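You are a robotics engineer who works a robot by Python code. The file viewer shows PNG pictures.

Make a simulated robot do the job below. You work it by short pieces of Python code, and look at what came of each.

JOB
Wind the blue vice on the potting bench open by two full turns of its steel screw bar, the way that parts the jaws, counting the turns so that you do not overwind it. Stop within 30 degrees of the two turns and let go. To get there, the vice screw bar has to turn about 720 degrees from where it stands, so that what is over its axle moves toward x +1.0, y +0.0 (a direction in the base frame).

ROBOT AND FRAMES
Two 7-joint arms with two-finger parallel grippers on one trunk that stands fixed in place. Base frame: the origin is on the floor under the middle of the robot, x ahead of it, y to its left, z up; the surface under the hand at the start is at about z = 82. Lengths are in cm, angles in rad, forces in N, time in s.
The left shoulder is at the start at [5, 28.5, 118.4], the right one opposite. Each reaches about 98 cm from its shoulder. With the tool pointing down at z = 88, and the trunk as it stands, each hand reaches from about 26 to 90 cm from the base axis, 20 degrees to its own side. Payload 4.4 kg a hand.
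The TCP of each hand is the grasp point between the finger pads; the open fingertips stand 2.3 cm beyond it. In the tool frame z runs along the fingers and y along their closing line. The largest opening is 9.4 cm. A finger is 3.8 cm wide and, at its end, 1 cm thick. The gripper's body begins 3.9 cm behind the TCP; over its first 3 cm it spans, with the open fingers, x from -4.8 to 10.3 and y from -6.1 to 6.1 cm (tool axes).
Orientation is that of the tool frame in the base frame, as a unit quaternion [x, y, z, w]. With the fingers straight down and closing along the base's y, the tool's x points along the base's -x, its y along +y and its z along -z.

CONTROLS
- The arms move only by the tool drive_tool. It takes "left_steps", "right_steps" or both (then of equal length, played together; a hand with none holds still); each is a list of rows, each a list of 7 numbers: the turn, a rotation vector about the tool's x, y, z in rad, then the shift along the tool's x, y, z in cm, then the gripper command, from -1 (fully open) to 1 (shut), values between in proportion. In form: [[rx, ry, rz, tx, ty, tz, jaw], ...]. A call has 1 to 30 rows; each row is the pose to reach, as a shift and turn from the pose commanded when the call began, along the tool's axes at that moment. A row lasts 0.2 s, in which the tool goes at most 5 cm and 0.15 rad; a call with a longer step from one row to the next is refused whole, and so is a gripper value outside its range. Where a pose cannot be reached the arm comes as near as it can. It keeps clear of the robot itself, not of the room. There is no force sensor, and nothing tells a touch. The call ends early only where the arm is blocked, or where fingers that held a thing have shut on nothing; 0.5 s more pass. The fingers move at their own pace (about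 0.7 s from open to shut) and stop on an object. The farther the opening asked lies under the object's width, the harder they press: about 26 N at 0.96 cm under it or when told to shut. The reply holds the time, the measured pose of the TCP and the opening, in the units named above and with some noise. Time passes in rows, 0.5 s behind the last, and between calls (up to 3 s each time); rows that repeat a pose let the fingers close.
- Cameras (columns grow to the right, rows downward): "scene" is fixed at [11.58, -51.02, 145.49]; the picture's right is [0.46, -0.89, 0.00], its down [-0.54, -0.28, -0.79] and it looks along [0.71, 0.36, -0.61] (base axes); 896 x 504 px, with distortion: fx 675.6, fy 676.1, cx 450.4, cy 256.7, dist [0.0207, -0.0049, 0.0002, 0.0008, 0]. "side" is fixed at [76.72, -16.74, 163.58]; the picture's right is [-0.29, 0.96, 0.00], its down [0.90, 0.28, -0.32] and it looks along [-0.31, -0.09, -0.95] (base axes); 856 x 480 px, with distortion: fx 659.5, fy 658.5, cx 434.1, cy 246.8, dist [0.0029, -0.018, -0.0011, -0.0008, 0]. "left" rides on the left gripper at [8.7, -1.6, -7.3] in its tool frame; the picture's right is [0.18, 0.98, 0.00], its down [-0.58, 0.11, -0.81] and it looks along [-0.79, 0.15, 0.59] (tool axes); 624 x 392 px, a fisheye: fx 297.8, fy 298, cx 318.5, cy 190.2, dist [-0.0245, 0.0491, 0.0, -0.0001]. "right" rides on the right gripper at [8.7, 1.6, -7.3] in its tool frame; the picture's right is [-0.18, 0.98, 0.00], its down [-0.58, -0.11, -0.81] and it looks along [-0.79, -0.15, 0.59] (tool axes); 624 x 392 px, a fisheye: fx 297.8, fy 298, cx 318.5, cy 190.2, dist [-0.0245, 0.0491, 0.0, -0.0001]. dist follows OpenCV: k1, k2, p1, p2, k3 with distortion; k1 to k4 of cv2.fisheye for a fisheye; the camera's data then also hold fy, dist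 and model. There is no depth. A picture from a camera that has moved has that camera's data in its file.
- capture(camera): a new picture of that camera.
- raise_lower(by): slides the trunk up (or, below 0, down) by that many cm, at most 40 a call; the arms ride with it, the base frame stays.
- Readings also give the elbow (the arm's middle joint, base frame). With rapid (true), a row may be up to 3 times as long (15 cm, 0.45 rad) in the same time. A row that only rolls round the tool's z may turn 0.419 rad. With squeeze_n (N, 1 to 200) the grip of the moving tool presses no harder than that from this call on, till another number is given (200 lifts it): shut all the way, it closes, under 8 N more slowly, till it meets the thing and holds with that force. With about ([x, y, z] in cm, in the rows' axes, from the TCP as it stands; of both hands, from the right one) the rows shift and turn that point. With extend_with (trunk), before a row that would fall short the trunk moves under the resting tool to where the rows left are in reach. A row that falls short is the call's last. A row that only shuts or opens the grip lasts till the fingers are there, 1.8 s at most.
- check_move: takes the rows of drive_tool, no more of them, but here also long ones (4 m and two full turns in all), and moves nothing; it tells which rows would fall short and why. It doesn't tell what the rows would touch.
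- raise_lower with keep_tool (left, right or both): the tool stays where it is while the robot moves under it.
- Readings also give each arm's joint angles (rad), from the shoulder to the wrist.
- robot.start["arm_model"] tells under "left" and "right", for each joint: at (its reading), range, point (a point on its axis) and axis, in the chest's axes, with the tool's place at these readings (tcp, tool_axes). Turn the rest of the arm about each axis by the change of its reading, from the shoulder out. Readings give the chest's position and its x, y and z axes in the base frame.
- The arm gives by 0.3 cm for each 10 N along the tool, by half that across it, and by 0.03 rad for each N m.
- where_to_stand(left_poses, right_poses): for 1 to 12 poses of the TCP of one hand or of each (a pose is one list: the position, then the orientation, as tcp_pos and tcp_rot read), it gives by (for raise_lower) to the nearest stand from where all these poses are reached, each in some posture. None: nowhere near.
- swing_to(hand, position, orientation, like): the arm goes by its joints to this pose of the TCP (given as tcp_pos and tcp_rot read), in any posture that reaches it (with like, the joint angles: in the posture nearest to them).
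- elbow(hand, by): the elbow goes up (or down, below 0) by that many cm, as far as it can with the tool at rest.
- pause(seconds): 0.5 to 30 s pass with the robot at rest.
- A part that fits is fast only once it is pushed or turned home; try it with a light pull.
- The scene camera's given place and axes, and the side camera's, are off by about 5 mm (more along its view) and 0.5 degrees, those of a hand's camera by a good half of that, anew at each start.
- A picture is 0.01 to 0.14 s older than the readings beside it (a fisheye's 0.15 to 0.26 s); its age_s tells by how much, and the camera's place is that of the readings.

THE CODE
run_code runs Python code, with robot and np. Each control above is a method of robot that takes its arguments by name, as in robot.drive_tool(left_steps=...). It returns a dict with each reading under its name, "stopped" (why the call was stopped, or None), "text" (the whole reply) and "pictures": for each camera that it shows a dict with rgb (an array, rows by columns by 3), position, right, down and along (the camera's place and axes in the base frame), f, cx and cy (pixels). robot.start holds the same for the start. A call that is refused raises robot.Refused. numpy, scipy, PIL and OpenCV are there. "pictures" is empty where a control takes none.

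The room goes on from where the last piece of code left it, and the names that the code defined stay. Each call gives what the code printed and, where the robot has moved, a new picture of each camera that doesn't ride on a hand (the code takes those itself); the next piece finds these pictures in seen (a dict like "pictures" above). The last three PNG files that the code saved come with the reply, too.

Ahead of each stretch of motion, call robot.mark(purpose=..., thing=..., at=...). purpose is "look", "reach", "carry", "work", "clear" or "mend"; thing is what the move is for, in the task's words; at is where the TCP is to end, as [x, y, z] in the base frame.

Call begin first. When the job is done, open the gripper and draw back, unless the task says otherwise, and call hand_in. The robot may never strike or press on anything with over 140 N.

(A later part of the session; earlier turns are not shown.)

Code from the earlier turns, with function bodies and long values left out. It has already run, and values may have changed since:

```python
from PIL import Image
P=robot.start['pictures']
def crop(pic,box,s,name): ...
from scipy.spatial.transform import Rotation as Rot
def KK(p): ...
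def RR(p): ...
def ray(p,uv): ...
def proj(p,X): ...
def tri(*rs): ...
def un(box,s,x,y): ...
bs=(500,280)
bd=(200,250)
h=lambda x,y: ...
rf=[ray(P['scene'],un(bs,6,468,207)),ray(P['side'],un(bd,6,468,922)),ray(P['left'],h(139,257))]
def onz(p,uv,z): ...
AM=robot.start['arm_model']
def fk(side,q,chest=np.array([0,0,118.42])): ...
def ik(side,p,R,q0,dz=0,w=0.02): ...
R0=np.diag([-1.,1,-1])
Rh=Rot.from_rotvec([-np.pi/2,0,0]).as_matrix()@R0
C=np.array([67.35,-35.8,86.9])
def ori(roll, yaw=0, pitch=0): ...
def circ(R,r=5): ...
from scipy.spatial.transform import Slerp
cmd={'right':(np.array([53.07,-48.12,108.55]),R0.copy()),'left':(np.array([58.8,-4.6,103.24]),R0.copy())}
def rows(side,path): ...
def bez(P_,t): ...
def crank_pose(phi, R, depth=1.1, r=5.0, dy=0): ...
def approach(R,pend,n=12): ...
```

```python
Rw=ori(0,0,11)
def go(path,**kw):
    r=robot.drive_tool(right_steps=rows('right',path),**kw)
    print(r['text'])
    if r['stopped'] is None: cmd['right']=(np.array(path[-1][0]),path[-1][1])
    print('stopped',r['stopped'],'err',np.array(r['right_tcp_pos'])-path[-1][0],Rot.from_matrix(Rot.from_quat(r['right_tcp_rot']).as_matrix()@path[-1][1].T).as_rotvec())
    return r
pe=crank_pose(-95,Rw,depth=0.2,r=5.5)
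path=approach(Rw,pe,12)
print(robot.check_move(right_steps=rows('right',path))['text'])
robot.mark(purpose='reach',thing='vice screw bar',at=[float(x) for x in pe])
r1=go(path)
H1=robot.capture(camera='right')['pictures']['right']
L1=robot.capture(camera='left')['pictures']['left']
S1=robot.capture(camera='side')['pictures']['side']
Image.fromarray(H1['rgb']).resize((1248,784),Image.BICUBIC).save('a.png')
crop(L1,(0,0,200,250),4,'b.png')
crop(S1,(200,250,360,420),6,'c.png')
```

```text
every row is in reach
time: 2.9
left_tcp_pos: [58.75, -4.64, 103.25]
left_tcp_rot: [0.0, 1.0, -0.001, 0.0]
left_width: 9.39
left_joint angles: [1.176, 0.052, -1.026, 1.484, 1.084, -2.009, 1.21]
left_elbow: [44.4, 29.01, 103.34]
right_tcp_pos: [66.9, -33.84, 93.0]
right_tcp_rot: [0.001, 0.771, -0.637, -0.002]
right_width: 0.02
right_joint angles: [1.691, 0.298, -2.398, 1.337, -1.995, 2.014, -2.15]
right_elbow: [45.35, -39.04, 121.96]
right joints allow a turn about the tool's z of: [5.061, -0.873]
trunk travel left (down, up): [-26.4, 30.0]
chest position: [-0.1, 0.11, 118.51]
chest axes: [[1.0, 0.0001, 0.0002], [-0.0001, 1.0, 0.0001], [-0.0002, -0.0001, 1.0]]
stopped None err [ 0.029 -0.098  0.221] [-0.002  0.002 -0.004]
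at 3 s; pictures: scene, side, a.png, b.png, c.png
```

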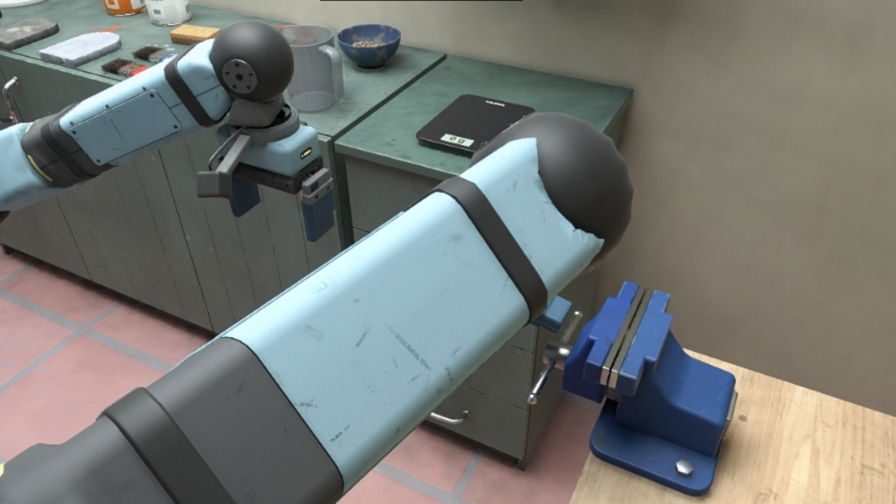

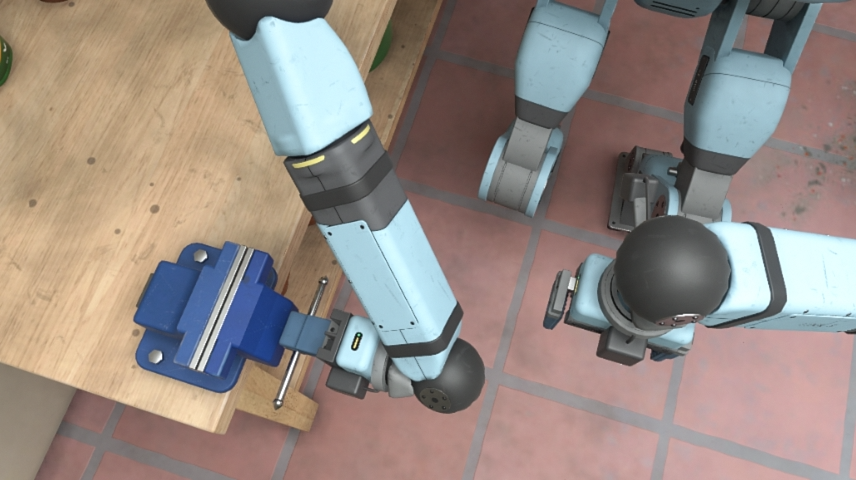

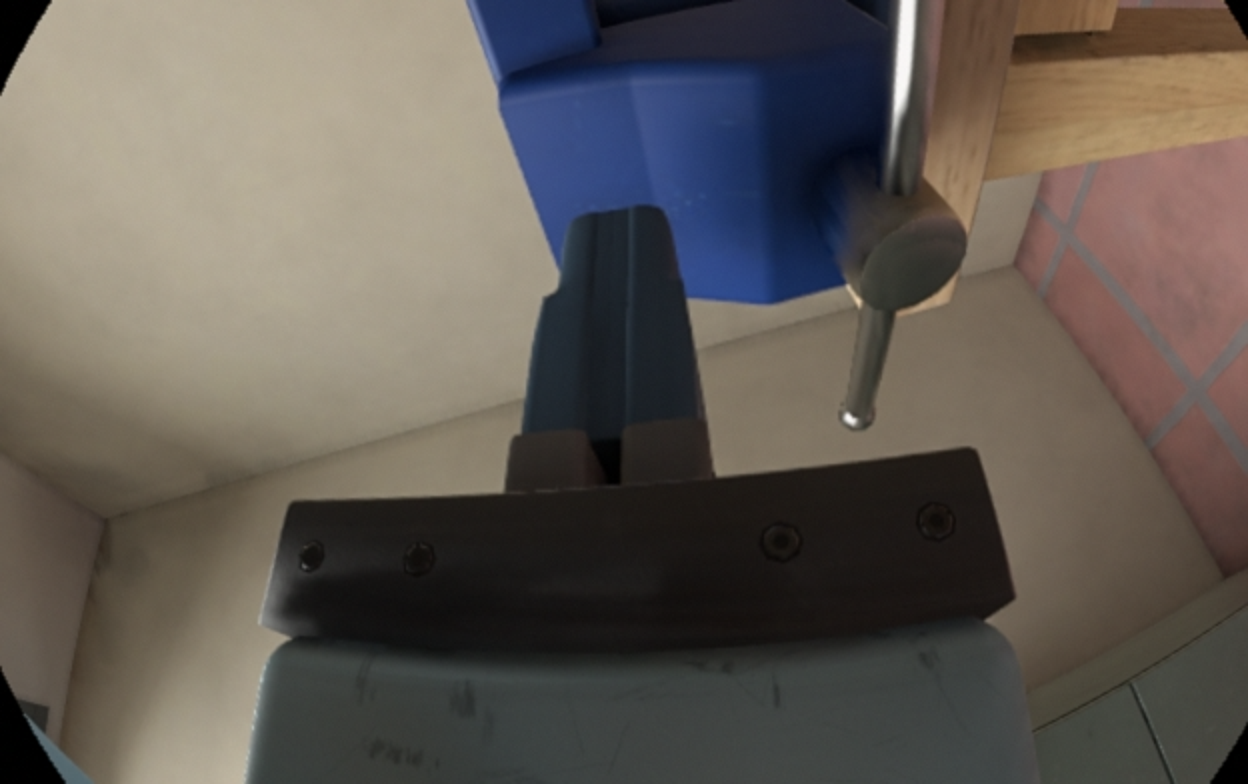

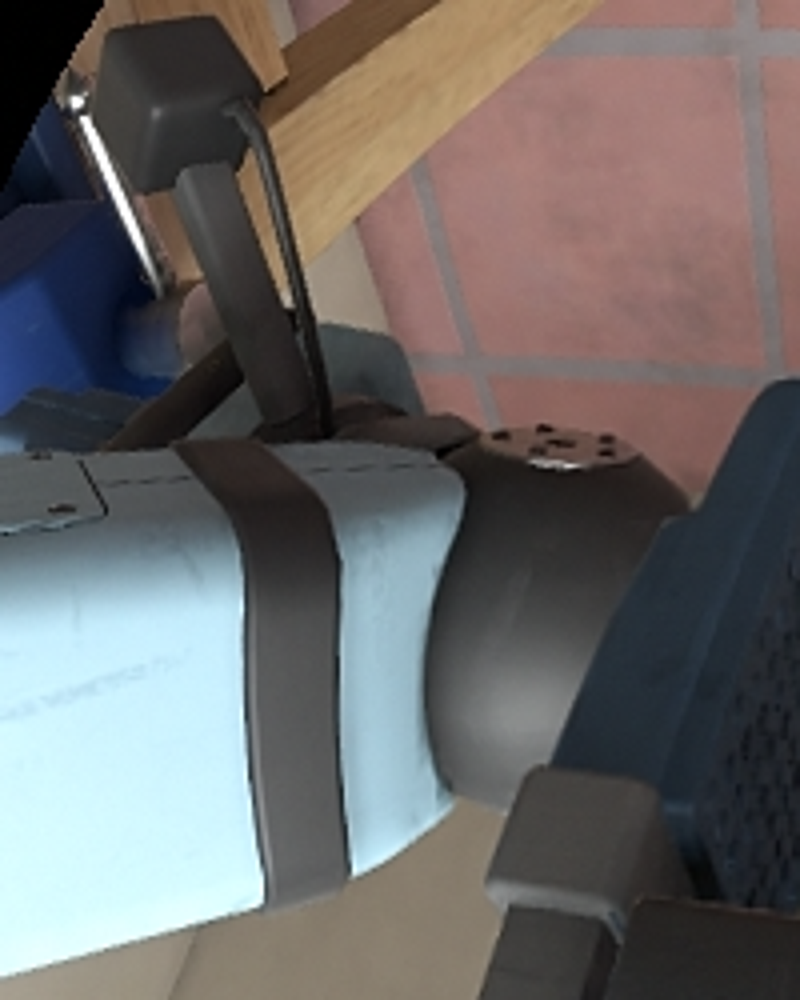

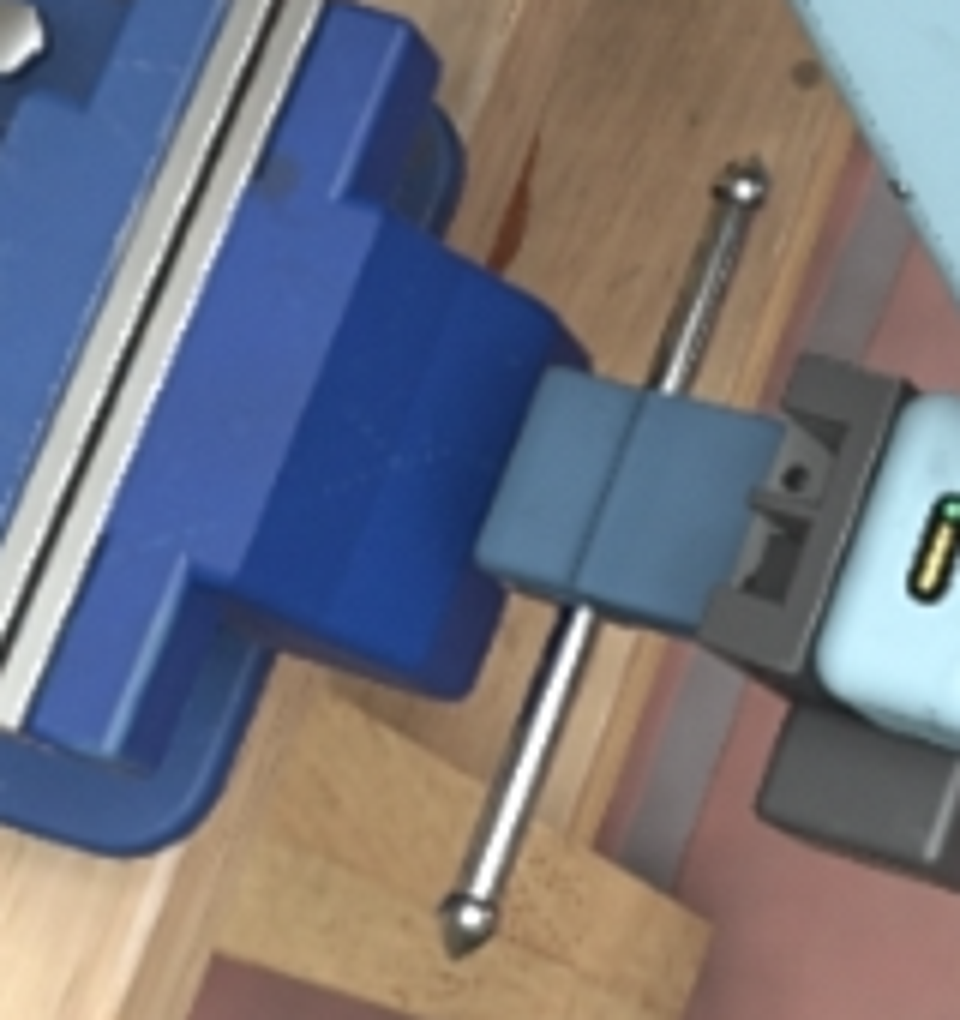

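```python
c=robot.capture(camera='right');H1=c['pictures']['right'];print(c['text'])
print(H1['position'])
def toolpts(r,pts): return np.array(r['right_tcp_pos'])+np.array(pts)@Rot.from_quat(r['right_tcp_rot']).as_matrix().T
rr=c if 'right_tcp_pos' in c else r1
T=toolpts(rr,[[1.9,-1,2.3],[1.9,1,2.3],[-1.9,-1,2.3],[-1.9,1,2.3],[1.9,0,2.3]])
print(T)
print('hand',(proj(H1,T)+.5)*2-.5)
print('side',(proj(S1,T)-bd+.5)*6-.5)
print('scene',(proj(seen['scene'],T)-bs+.5)*6-.5)
print('far',tri(ray(H1,h(857,415)),rf[1]),tri(ray(H1,h(857,415)),*rf))
print('hubface',tri(ray(H1,h(913,263)),ray(P['side'],un(bd,6,660,556))),tri(ray(H1,h(913,263)),ray(P['side'],un(bd,6,660,556)),ray(P['left'],un((0,0),6,318,495))))
print('barin',tri(ray(H1,h(901,186)),ray(P['side'],un(bd,6,635,472))))
crop(seen['scene'],(500,280,700,430),6,'a.png')
im=np.clip(255*(H1['rgb']/255.)**.6,0,255)
crop({'rgb':im},(260,50,510,230),5,'b.png')
```

```text
taken
[ 58.33 -26.35  92.69]
[[ 64.991 -36.28   93.552]
 [ 64.989 -35.902  91.588]
 [ 68.791 -36.295  93.545]
 [ 68.789 -35.918  91.581]
 [ 64.99  -36.091  92.57 ]]
hand [[564.799 204.125]
 [664.605 188.132]
 [607.203 327.615]
 [689.189 317.329]
 [614.015 195.774]]
side [[564.767 354.677]
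 [605.119 385.259]
 [487.659 553.137]
 [530.604 579.209]
 [585.197 370.161]]
scene [[313.952 301.519]
 [285.325 371.462]
 [384.386 178.543]
 [355.523 248.172]
 [299.511 336.799]]
far (array([ 74.834, -35.744,  86.729]), [0.25, 0.25]) (array([ 75.261, -35.937,  86.612]), [0.23, 0.87, 0.54, 0.55])
hubface (array([ 67.222, -34.755,  86.628]), [0.26, 0.26]) (array([ 67.317, -34.686,  86.459]), [0.15, 0.42, 0.31])
barin (array([ 65.835, -35.825,  86.547]), [0.3, 0.3])
at 3 s; pictures: a.png, b.png
```

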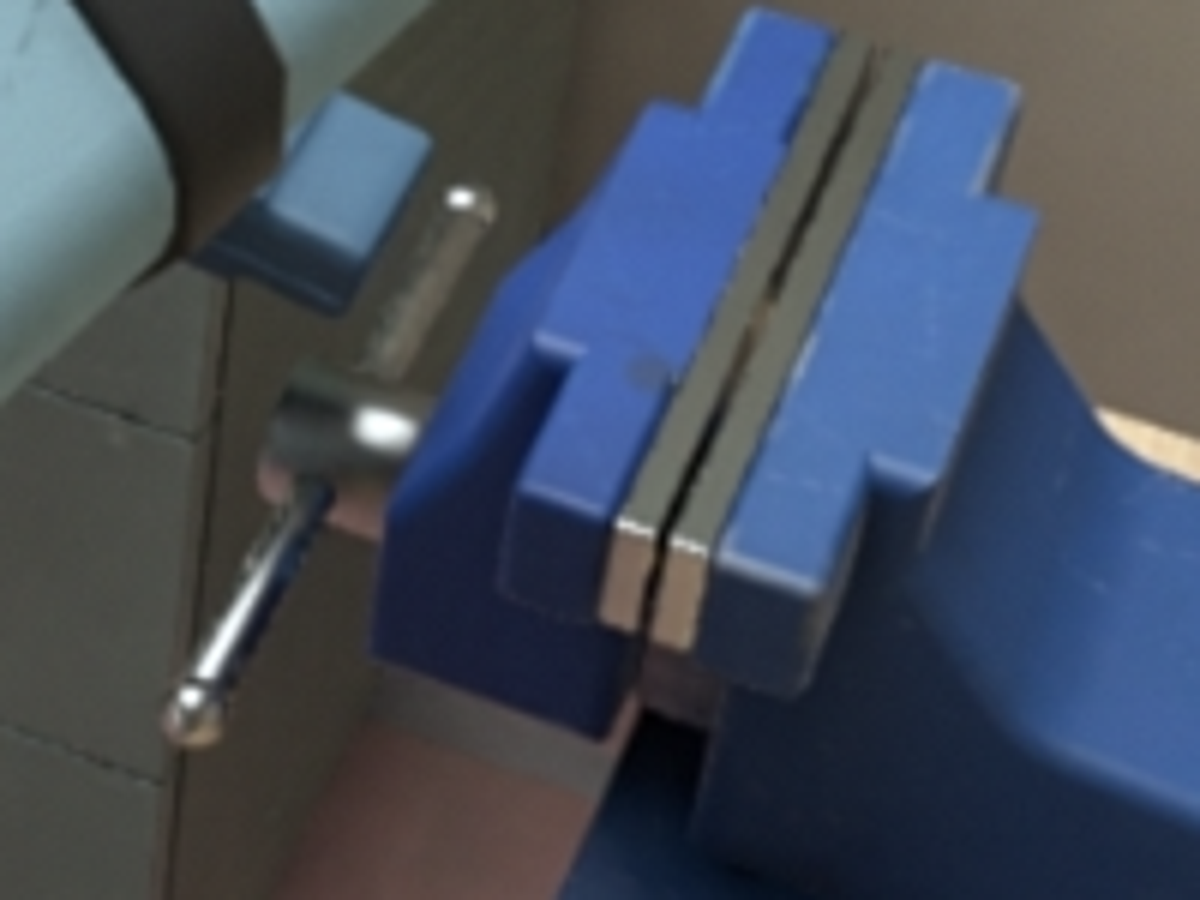

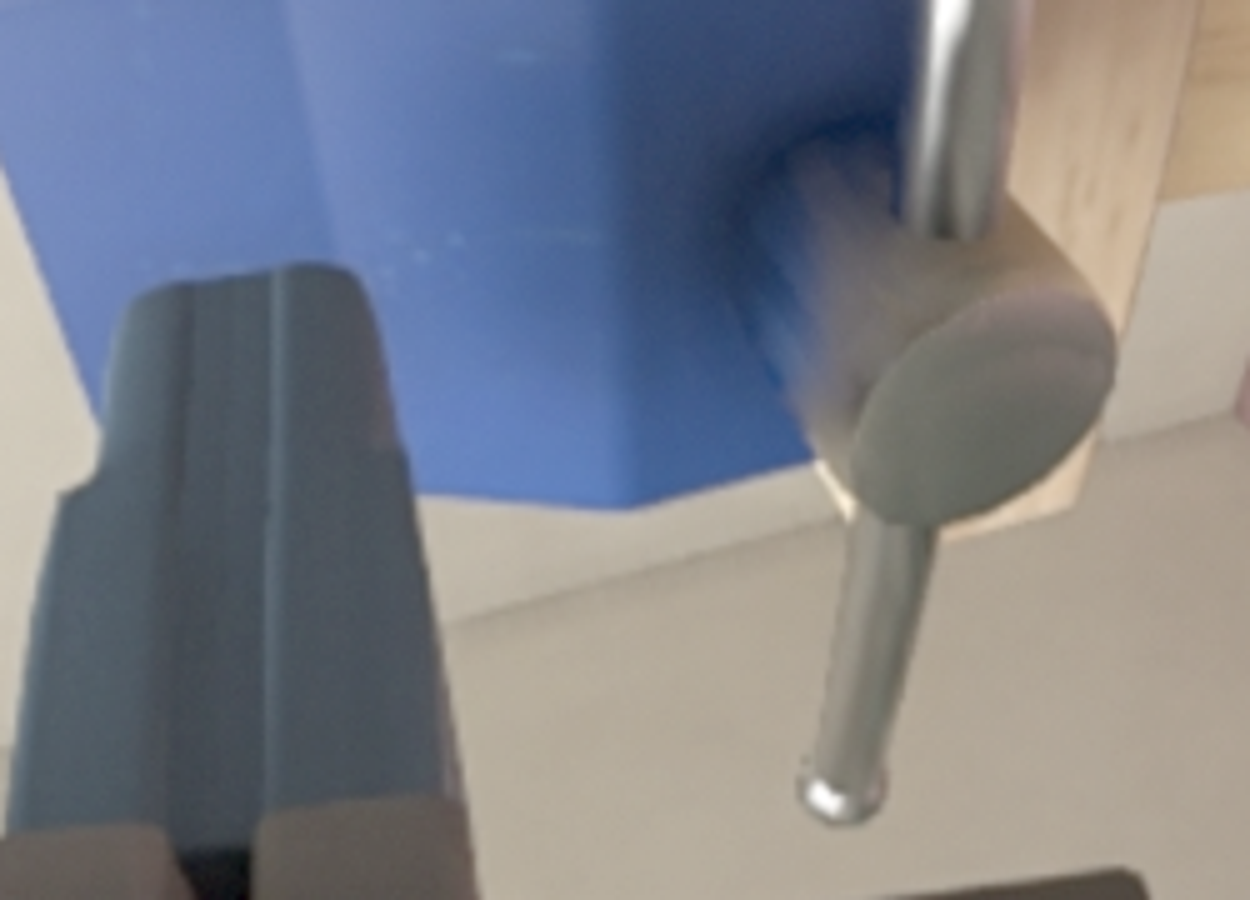

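```python
oS=np.array([52,-46])/6;oD=np.array([-16,6])/6;oH=np.array([0.5,4.5])
rS=lambda x,y:ray(P['scene'],np.array(un(bs,6,x,y))-oS)
rD=lambda x,y:ray(P['side'],np.array(un(bd,6,x,y))-oD)
rH=lambda p,x,y:ray(p,np.array(h(x,y))-oH)
print('near',tri(rS(193,713),rD(742,186)))
print('far',tri(rS(468,207),rD(468,922)),tri(rS(468,207),rD(468,922),rH(H1,857,415)))
print('in',tri(rS(315,485),rD(635,472),rH(H1,901,186)))
print('face',tri(rD(660,556),rH(H1,913,263)))
```

```text
near (array([ 59.258, -35.74 ,  86.579]), [0.05, 0.05])
far (array([ 74.523, -35.735,  86.613]), [0.03, 0.03]) (array([ 74.538, -35.704,  86.663]), [0.06, 0.04, 0.07])
in (array([ 65.573, -35.657,  86.62 ]), [0.02, 0.18, 0.19])
face (array([ 66.952, -34.597,  86.705]), [0.13, 0.13])
at 3 s; pictures: none, as the robot has not moved
```

```python
C=np.array([66.92,-35.70,86.63])
path=[(crank_pose(a,Rw,depth=d,r=r_),Rw,1) for a,d,r_ in ((-76,.6,5.5),(-60,.95,5.2),(-45,1.1,5),(-31,1.1,5),(-19,1.1,5),(-9,1.1,5),(0,1.1,5))]
ck=robot.check_move(right_steps=rows('right',path))['text'];print(ck)
assert 'every row' in ck
robot.mark(purpose='work',thing='vice screw bar',at=[float(x) for x in path[-1][0]])
r2=go(path)
def look():
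    global Hn,Sn,Cn
    Hn=robot.capture(camera='right')['pictures']['right'];Sn=robot.capture(camera='side')['pictures']['side'];Cn=robot.capture(camera='scene')['pictures']['scene']
    Image.fromarray((255*(Hn['rgb']/255.)**.75).astype(np.uint8)).resize((1248,784),Image.BICUBIC).save('a.png')
    crop(Cn,(500,280,700,430),6,'b.png');crop(Sn,(200,250,360,420),6,'c.png')
look()
```

```text
every row is in reach
time: 4.8
left_tcp_pos: [58.77, -4.64, 103.19]
left_tcp_rot: [0.0, 1.0, -0.001, 0.0]
left_width: 9.39
left_joint angles: [1.175, 0.052, -1.026, 1.484, 1.084, -2.009, 1.21]
left_elbow: [44.4, 29.01, 103.34]
right_tcp_pos: [71.94, -34.46, 86.93]
right_tcp_rot: [0.0, 0.771, -0.637, -0.003]
right_width: 0.02
right_joint angles: [1.539, 0.199, -2.424, 1.021, -2.032, 1.892, -2.258]
right_elbow: [46.37, -35.26, 115.53]
right joints allow a turn about the tool's z of: [5.236, -0.698]
trunk travel left (down, up): [-26.4, 30.0]
chest position: [-0.06, 0.12, 118.49]
chest axes: [[1.0, 0.0, -0.0002], [0.0, 1.0, 0.0], [0.0002, 0.0, 1.0]]
stopped None err [0.02  0.082 0.075] [-0.002  0.005 -0.004]
at 5 s; pictures: scene, side, a.png, b.png, c.png
```

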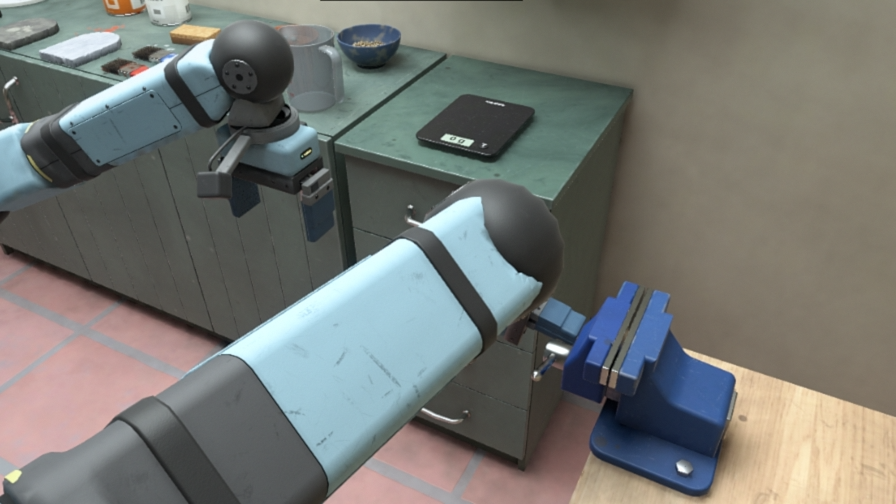

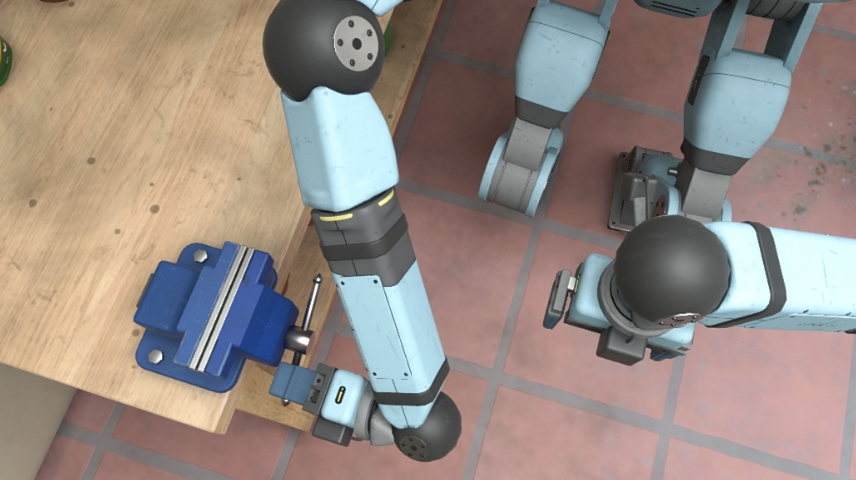

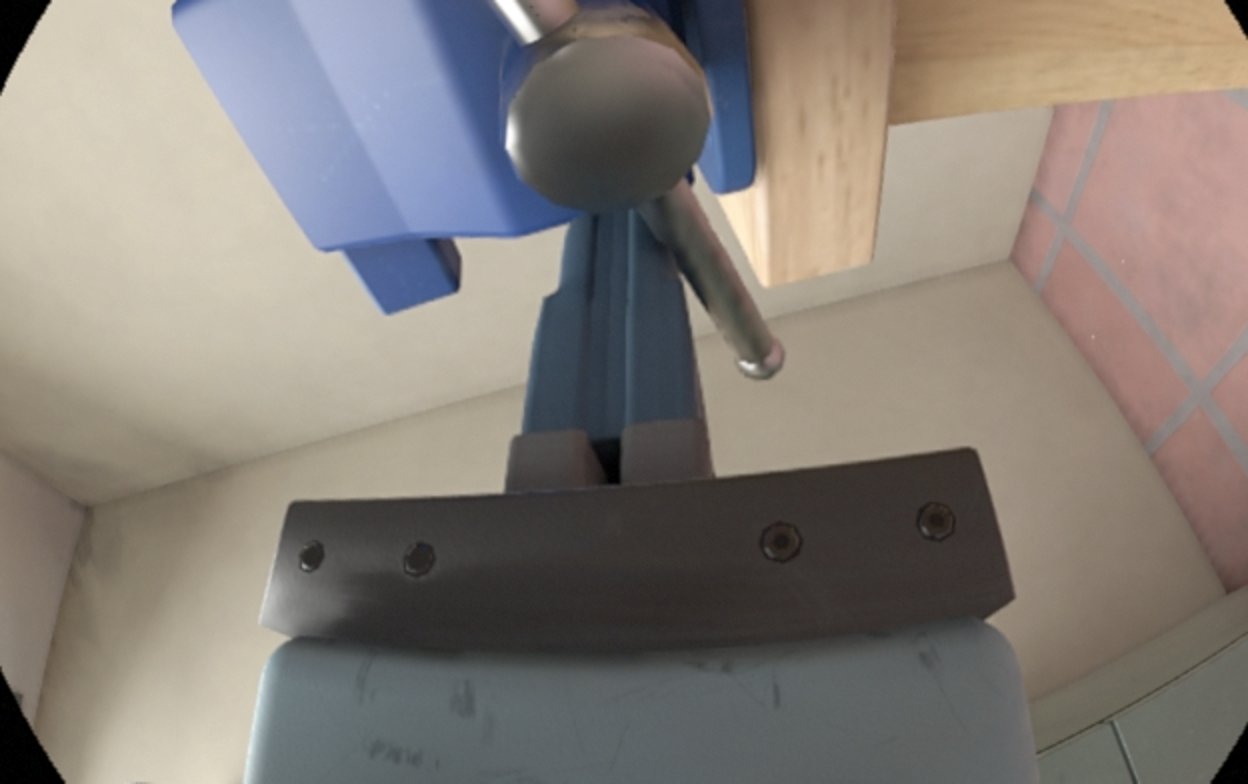

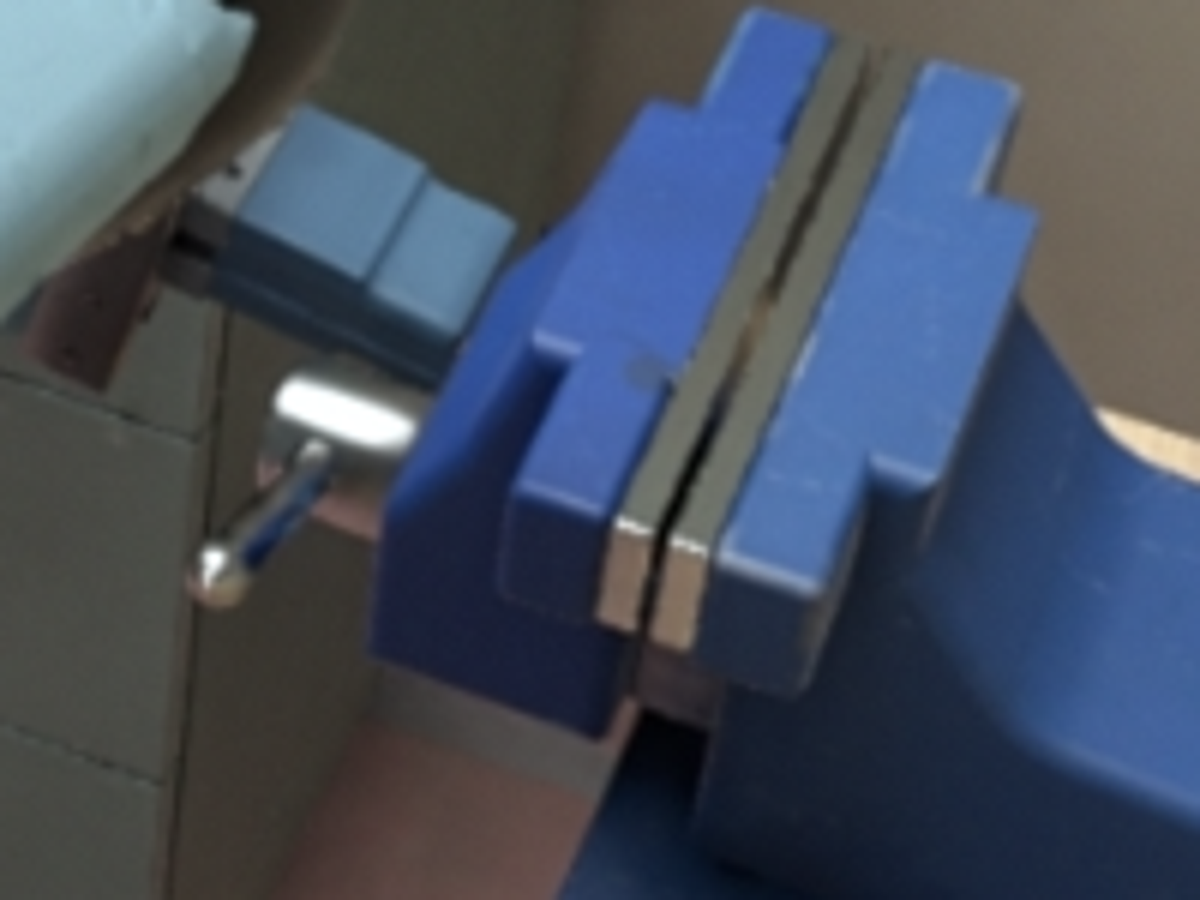

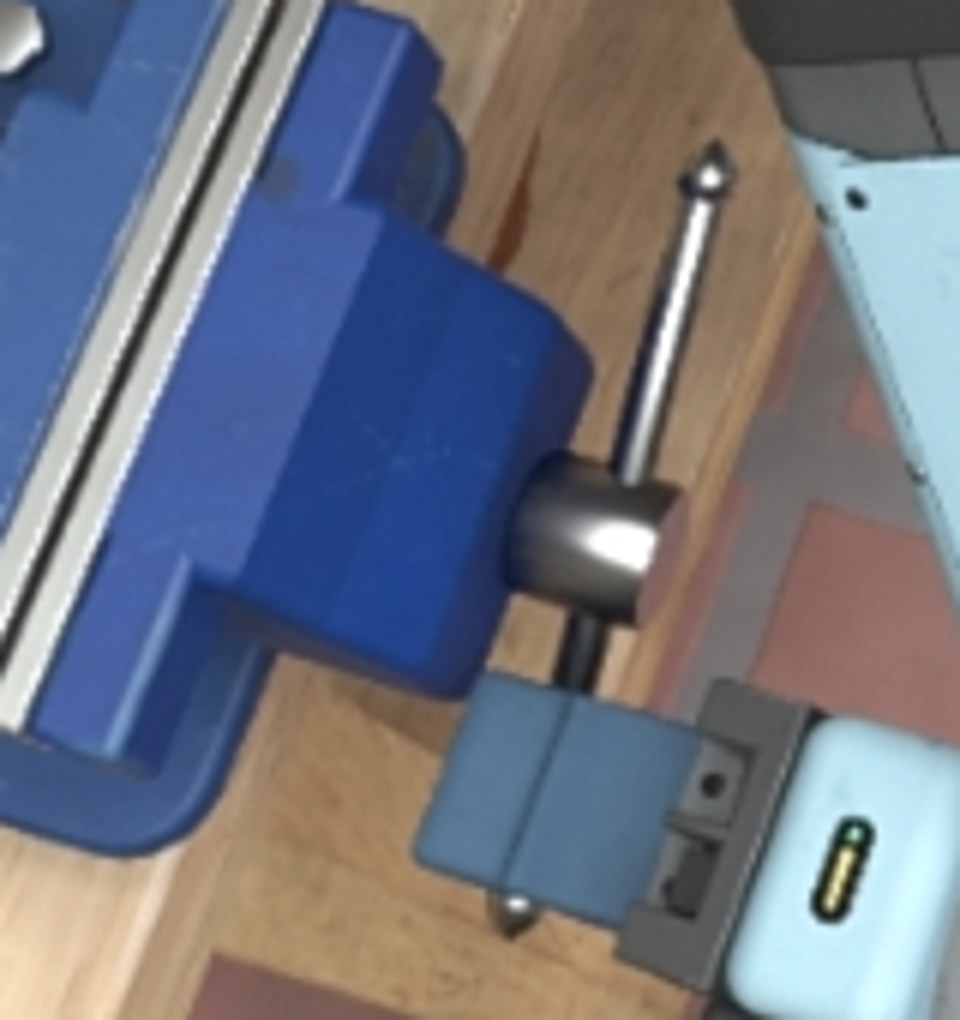

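```python
X,e=tri(rS(220,574),rD(707,175));print(X,e,np.degrees(np.arctan2(X[2]-C[2],C[0]-X[0])))
pitch=0.4
path=[(crank_pose(a,Rw,dy=pitch*(a+22)/360),Rw,1) for a in list(np.arange(12,169,15.6))+[180]]
ck=robot.check_move(right_steps=rows('right',path))['text'];print(ck)
assert 'every row' in ck
robot.mark(purpose='work',thing='vice screw bar',at=[float(x) for x in path[-1][0]])
r3=go(path);look()
```

```text
[ 59.958 -35.734  89.657] [0.02, 0.02] 23.498885801563965
every row is in reach
time: 7.7
left_tcp_pos: [58.73, -4.63, 103.29]
left_tcp_rot: [0.0, 1.0, -0.001, 0.0]
left_width: 9.39
left_joint angles: [1.176, 0.052, -1.026, 1.484, 1.084, -2.011, 1.21]
left_elbow: [44.4, 29.01, 103.34]
right_tcp_pos: [61.9, -34.45, 86.72]
right_tcp_rot: [0.0, 0.772, -0.635, -0.002]
right_width: 0.02
right_joint angles: [1.613, 0.326, -2.421, 1.431, -1.988, 2.009, -1.997]
right_elbow: [45.56, -40.77, 118.98]
right joints allow a turn about the tool's z of: [4.887, -1.047]
trunk travel left (down, up): [-26.4, 30.0]
chest position: [-0.11, 0.13, 118.51]
chest axes: [[1.0, 0.0, 0.0003], [0.0, 1.0, -0.0002], [-0.0003, 0.0002, 1.0]]
stopped None err [-0.02  -0.132 -0.135] [ 0.002  0.003 -0.003]
at 8 s; pictures: scene, side, a.png, b.png, c.png
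```

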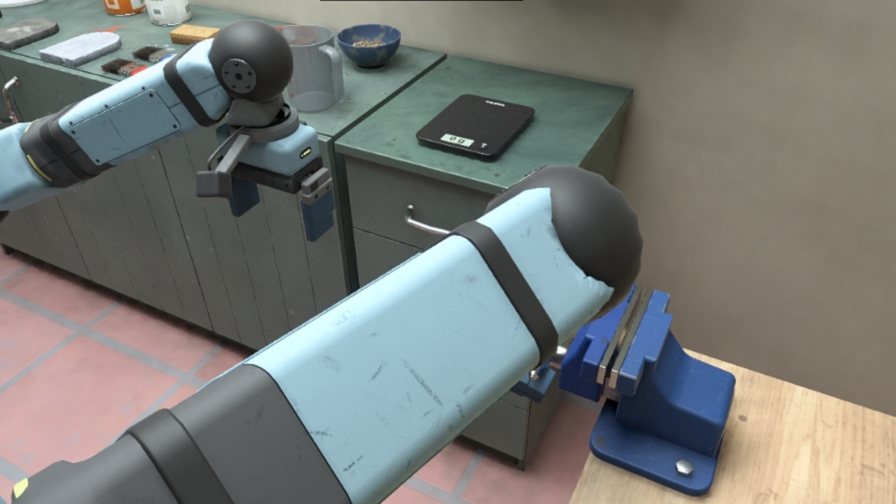

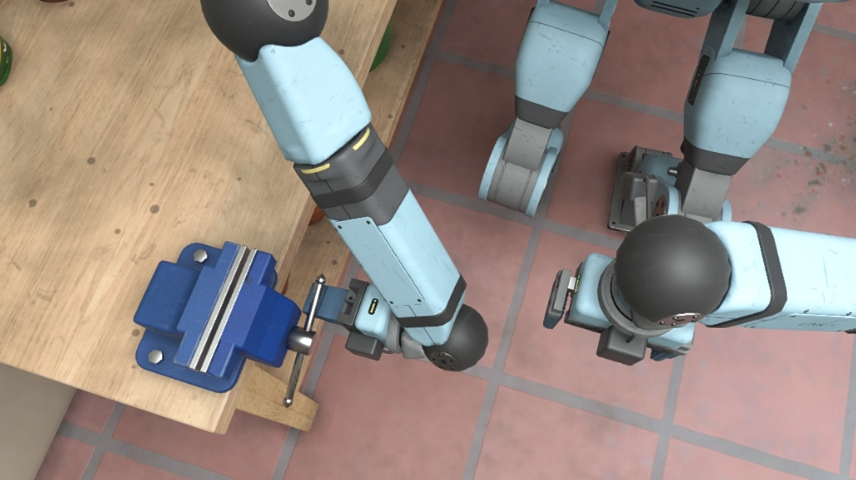

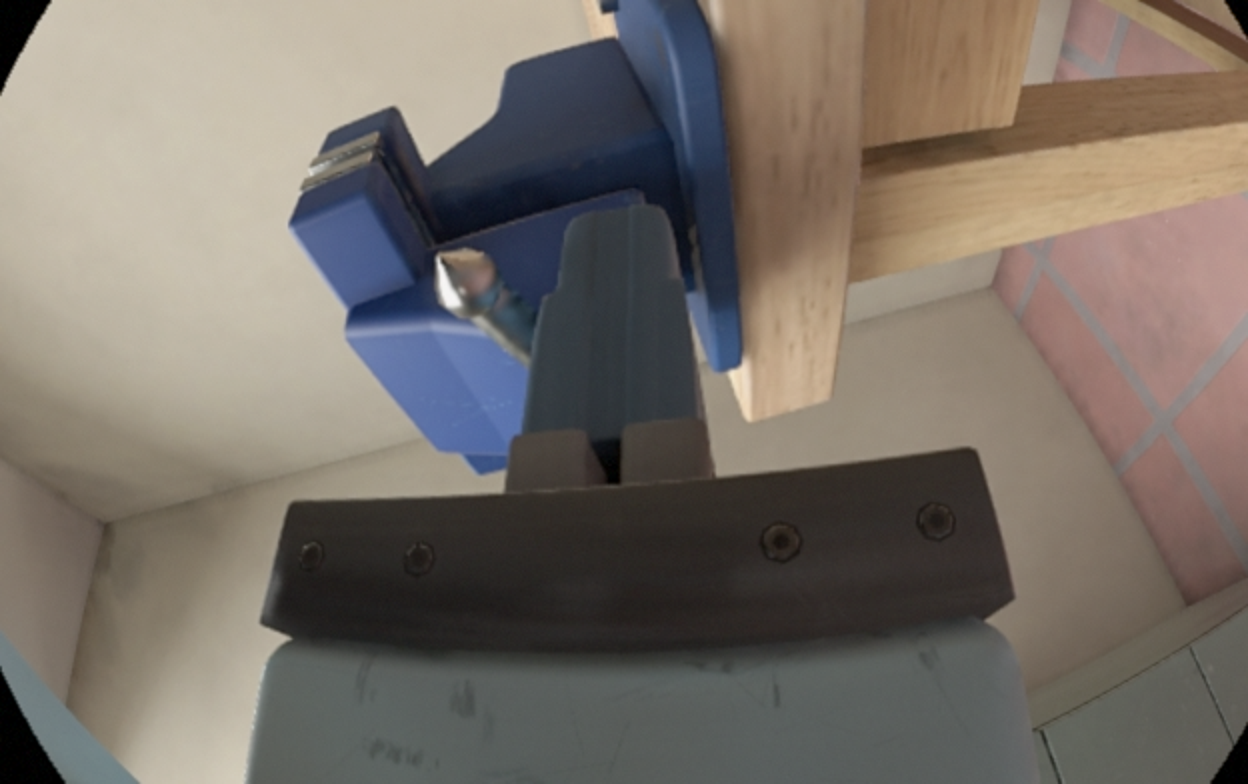

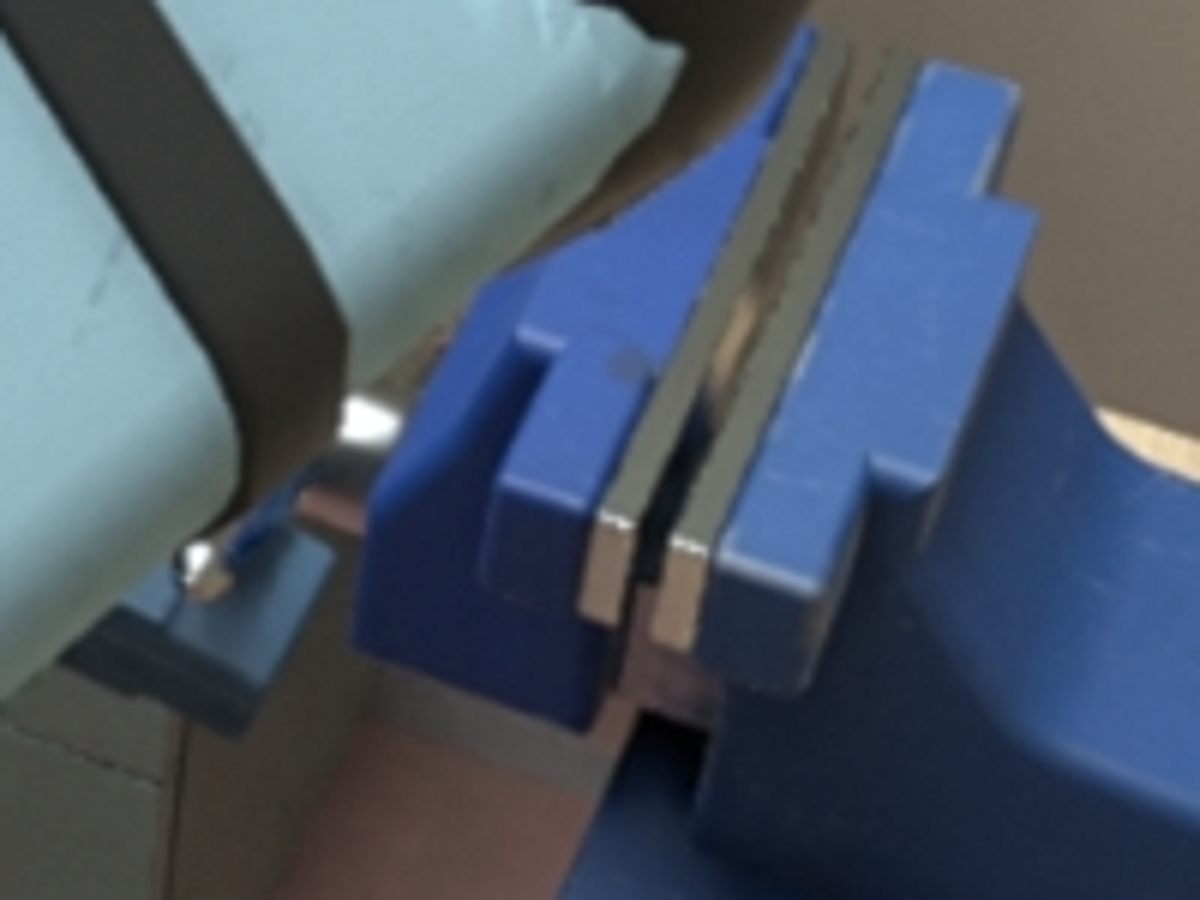

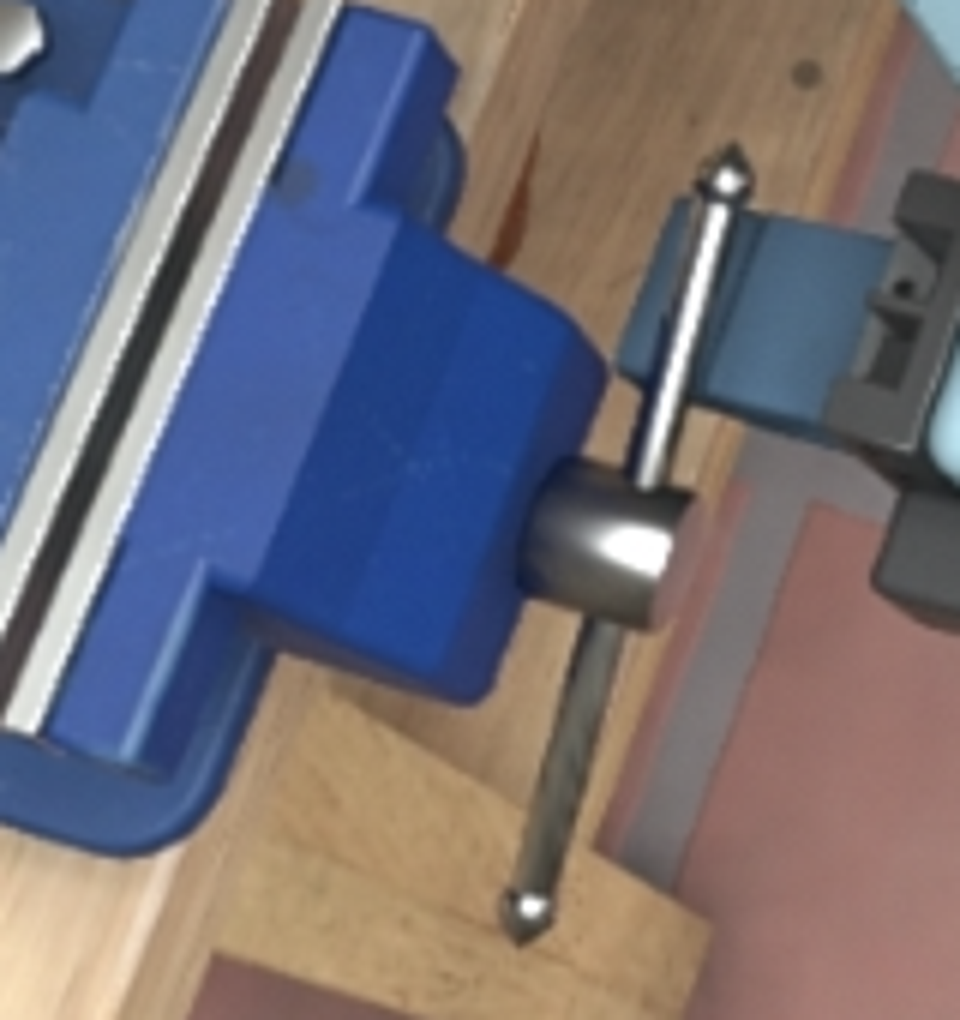

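```python
from scipy.ndimage import map_coordinates
X,e=tri(rS(204,568),rD(724,178));print(X,e,180+np.degrees(np.arctan2(X[2]-C[2],C[0]-X[0])))
J,e=tri(rS(520,332),rD(398,210));print('jaw top corner',J,e)
def travel(pic):
    g=np.array([[x,y,J[2]] for x in np.arange(61.5,72.5,.2) for y in np.arange(-42.9,-40.9,.05)])
    a0=onz(P['side'],un(bd,6,176,330),J[2]);g[:,1]+=a0[1]-.2+42.9
    def s(p,d):
        u=proj(p,g+[0,d,0]);return np.concatenate([map_coordinates(p['rgb'][...,k].astype(float),[u[:,1],u[:,0]],order=1) for k in range(3)])
    t=s(P['side'],0);ds=np.arange(0,2,.01);cs=[np.corrcoef(t,s(pic,d))[0,1] for d in ds]
    return ds[np.argmax(cs)],max(cs)
print(travel(Sn),travel(Sn)[0]/203.5*360)
```

```text
[ 59.931 -35.41   89.677] [0.0, 0.0] 203.5556868659964
jaw top corner [ 63.343 -39.635  94.563] [0.03, 0.03]
(np.float64(0.34), np.float64(0.9957770906680881)) 0.6014742014742015
at 8 s; pictures: none, as the robot has not moved
```

```python
pitch=0.6
st=np.array([12]+[18.5]*26+[15,11,6.]);ang=180+np.cumsum(st)*525/st.sum()
path=[(crank_pose(a,Rw,dy=pitch*(a+20)/360),Rw,1) for a in ang]
ck=robot.check_move(right_steps=rows('right',path))['text'];print(ck,len(path),ang[-1])
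assert 'every row' in ck
robot.mark(purpose='work',thing='vice screw bar',at=[float(x) for x in path[-1][0]])
r4=go(path);look();print(travel(Sn))
```

```text
every row is in reach 30 705.0
time: 14.1
left_tcp_pos: [58.75, -4.64, 103.24]
left_tcp_rot: [0.0, 1.0, -0.001, 0.0]
left_width: 9.39
left_joint angles: [1.176, 0.052, -1.026, 1.484, 1.084, -2.011, 1.21]
left_elbow: [44.4, 29.01, 103.34]
right_tcp_pos: [71.69, -33.48, 88.21]
right_tcp_rot: [0.001, 0.772, -0.636, -0.002]
right_width: 0.02
right_joint angles: [1.578, 0.18, -2.456, 1.054, -1.981, 1.895, -2.243]
right_elbow: [46.81, -34.8, 117.28]
right joints allow a turn about the tool's z of: [5.236, -0.698]
trunk travel left (down, up): [-26.4, 30.0]
chest position: [-0.09, 0.12, 118.49]
chest axes: [[1.0, 0.0, 0.0001], [0.0, 1.0, 0.0], [-0.0001, 0.0, 1.0]]
stopped None err [-0.06  -0.146  0.061] [ 0.001  0.002 -0.004]
(np.float64(1.2), np.float64(0.9959529226568887))
at 14 s; pictures: scene, side, a.png, b.png, c.png
```

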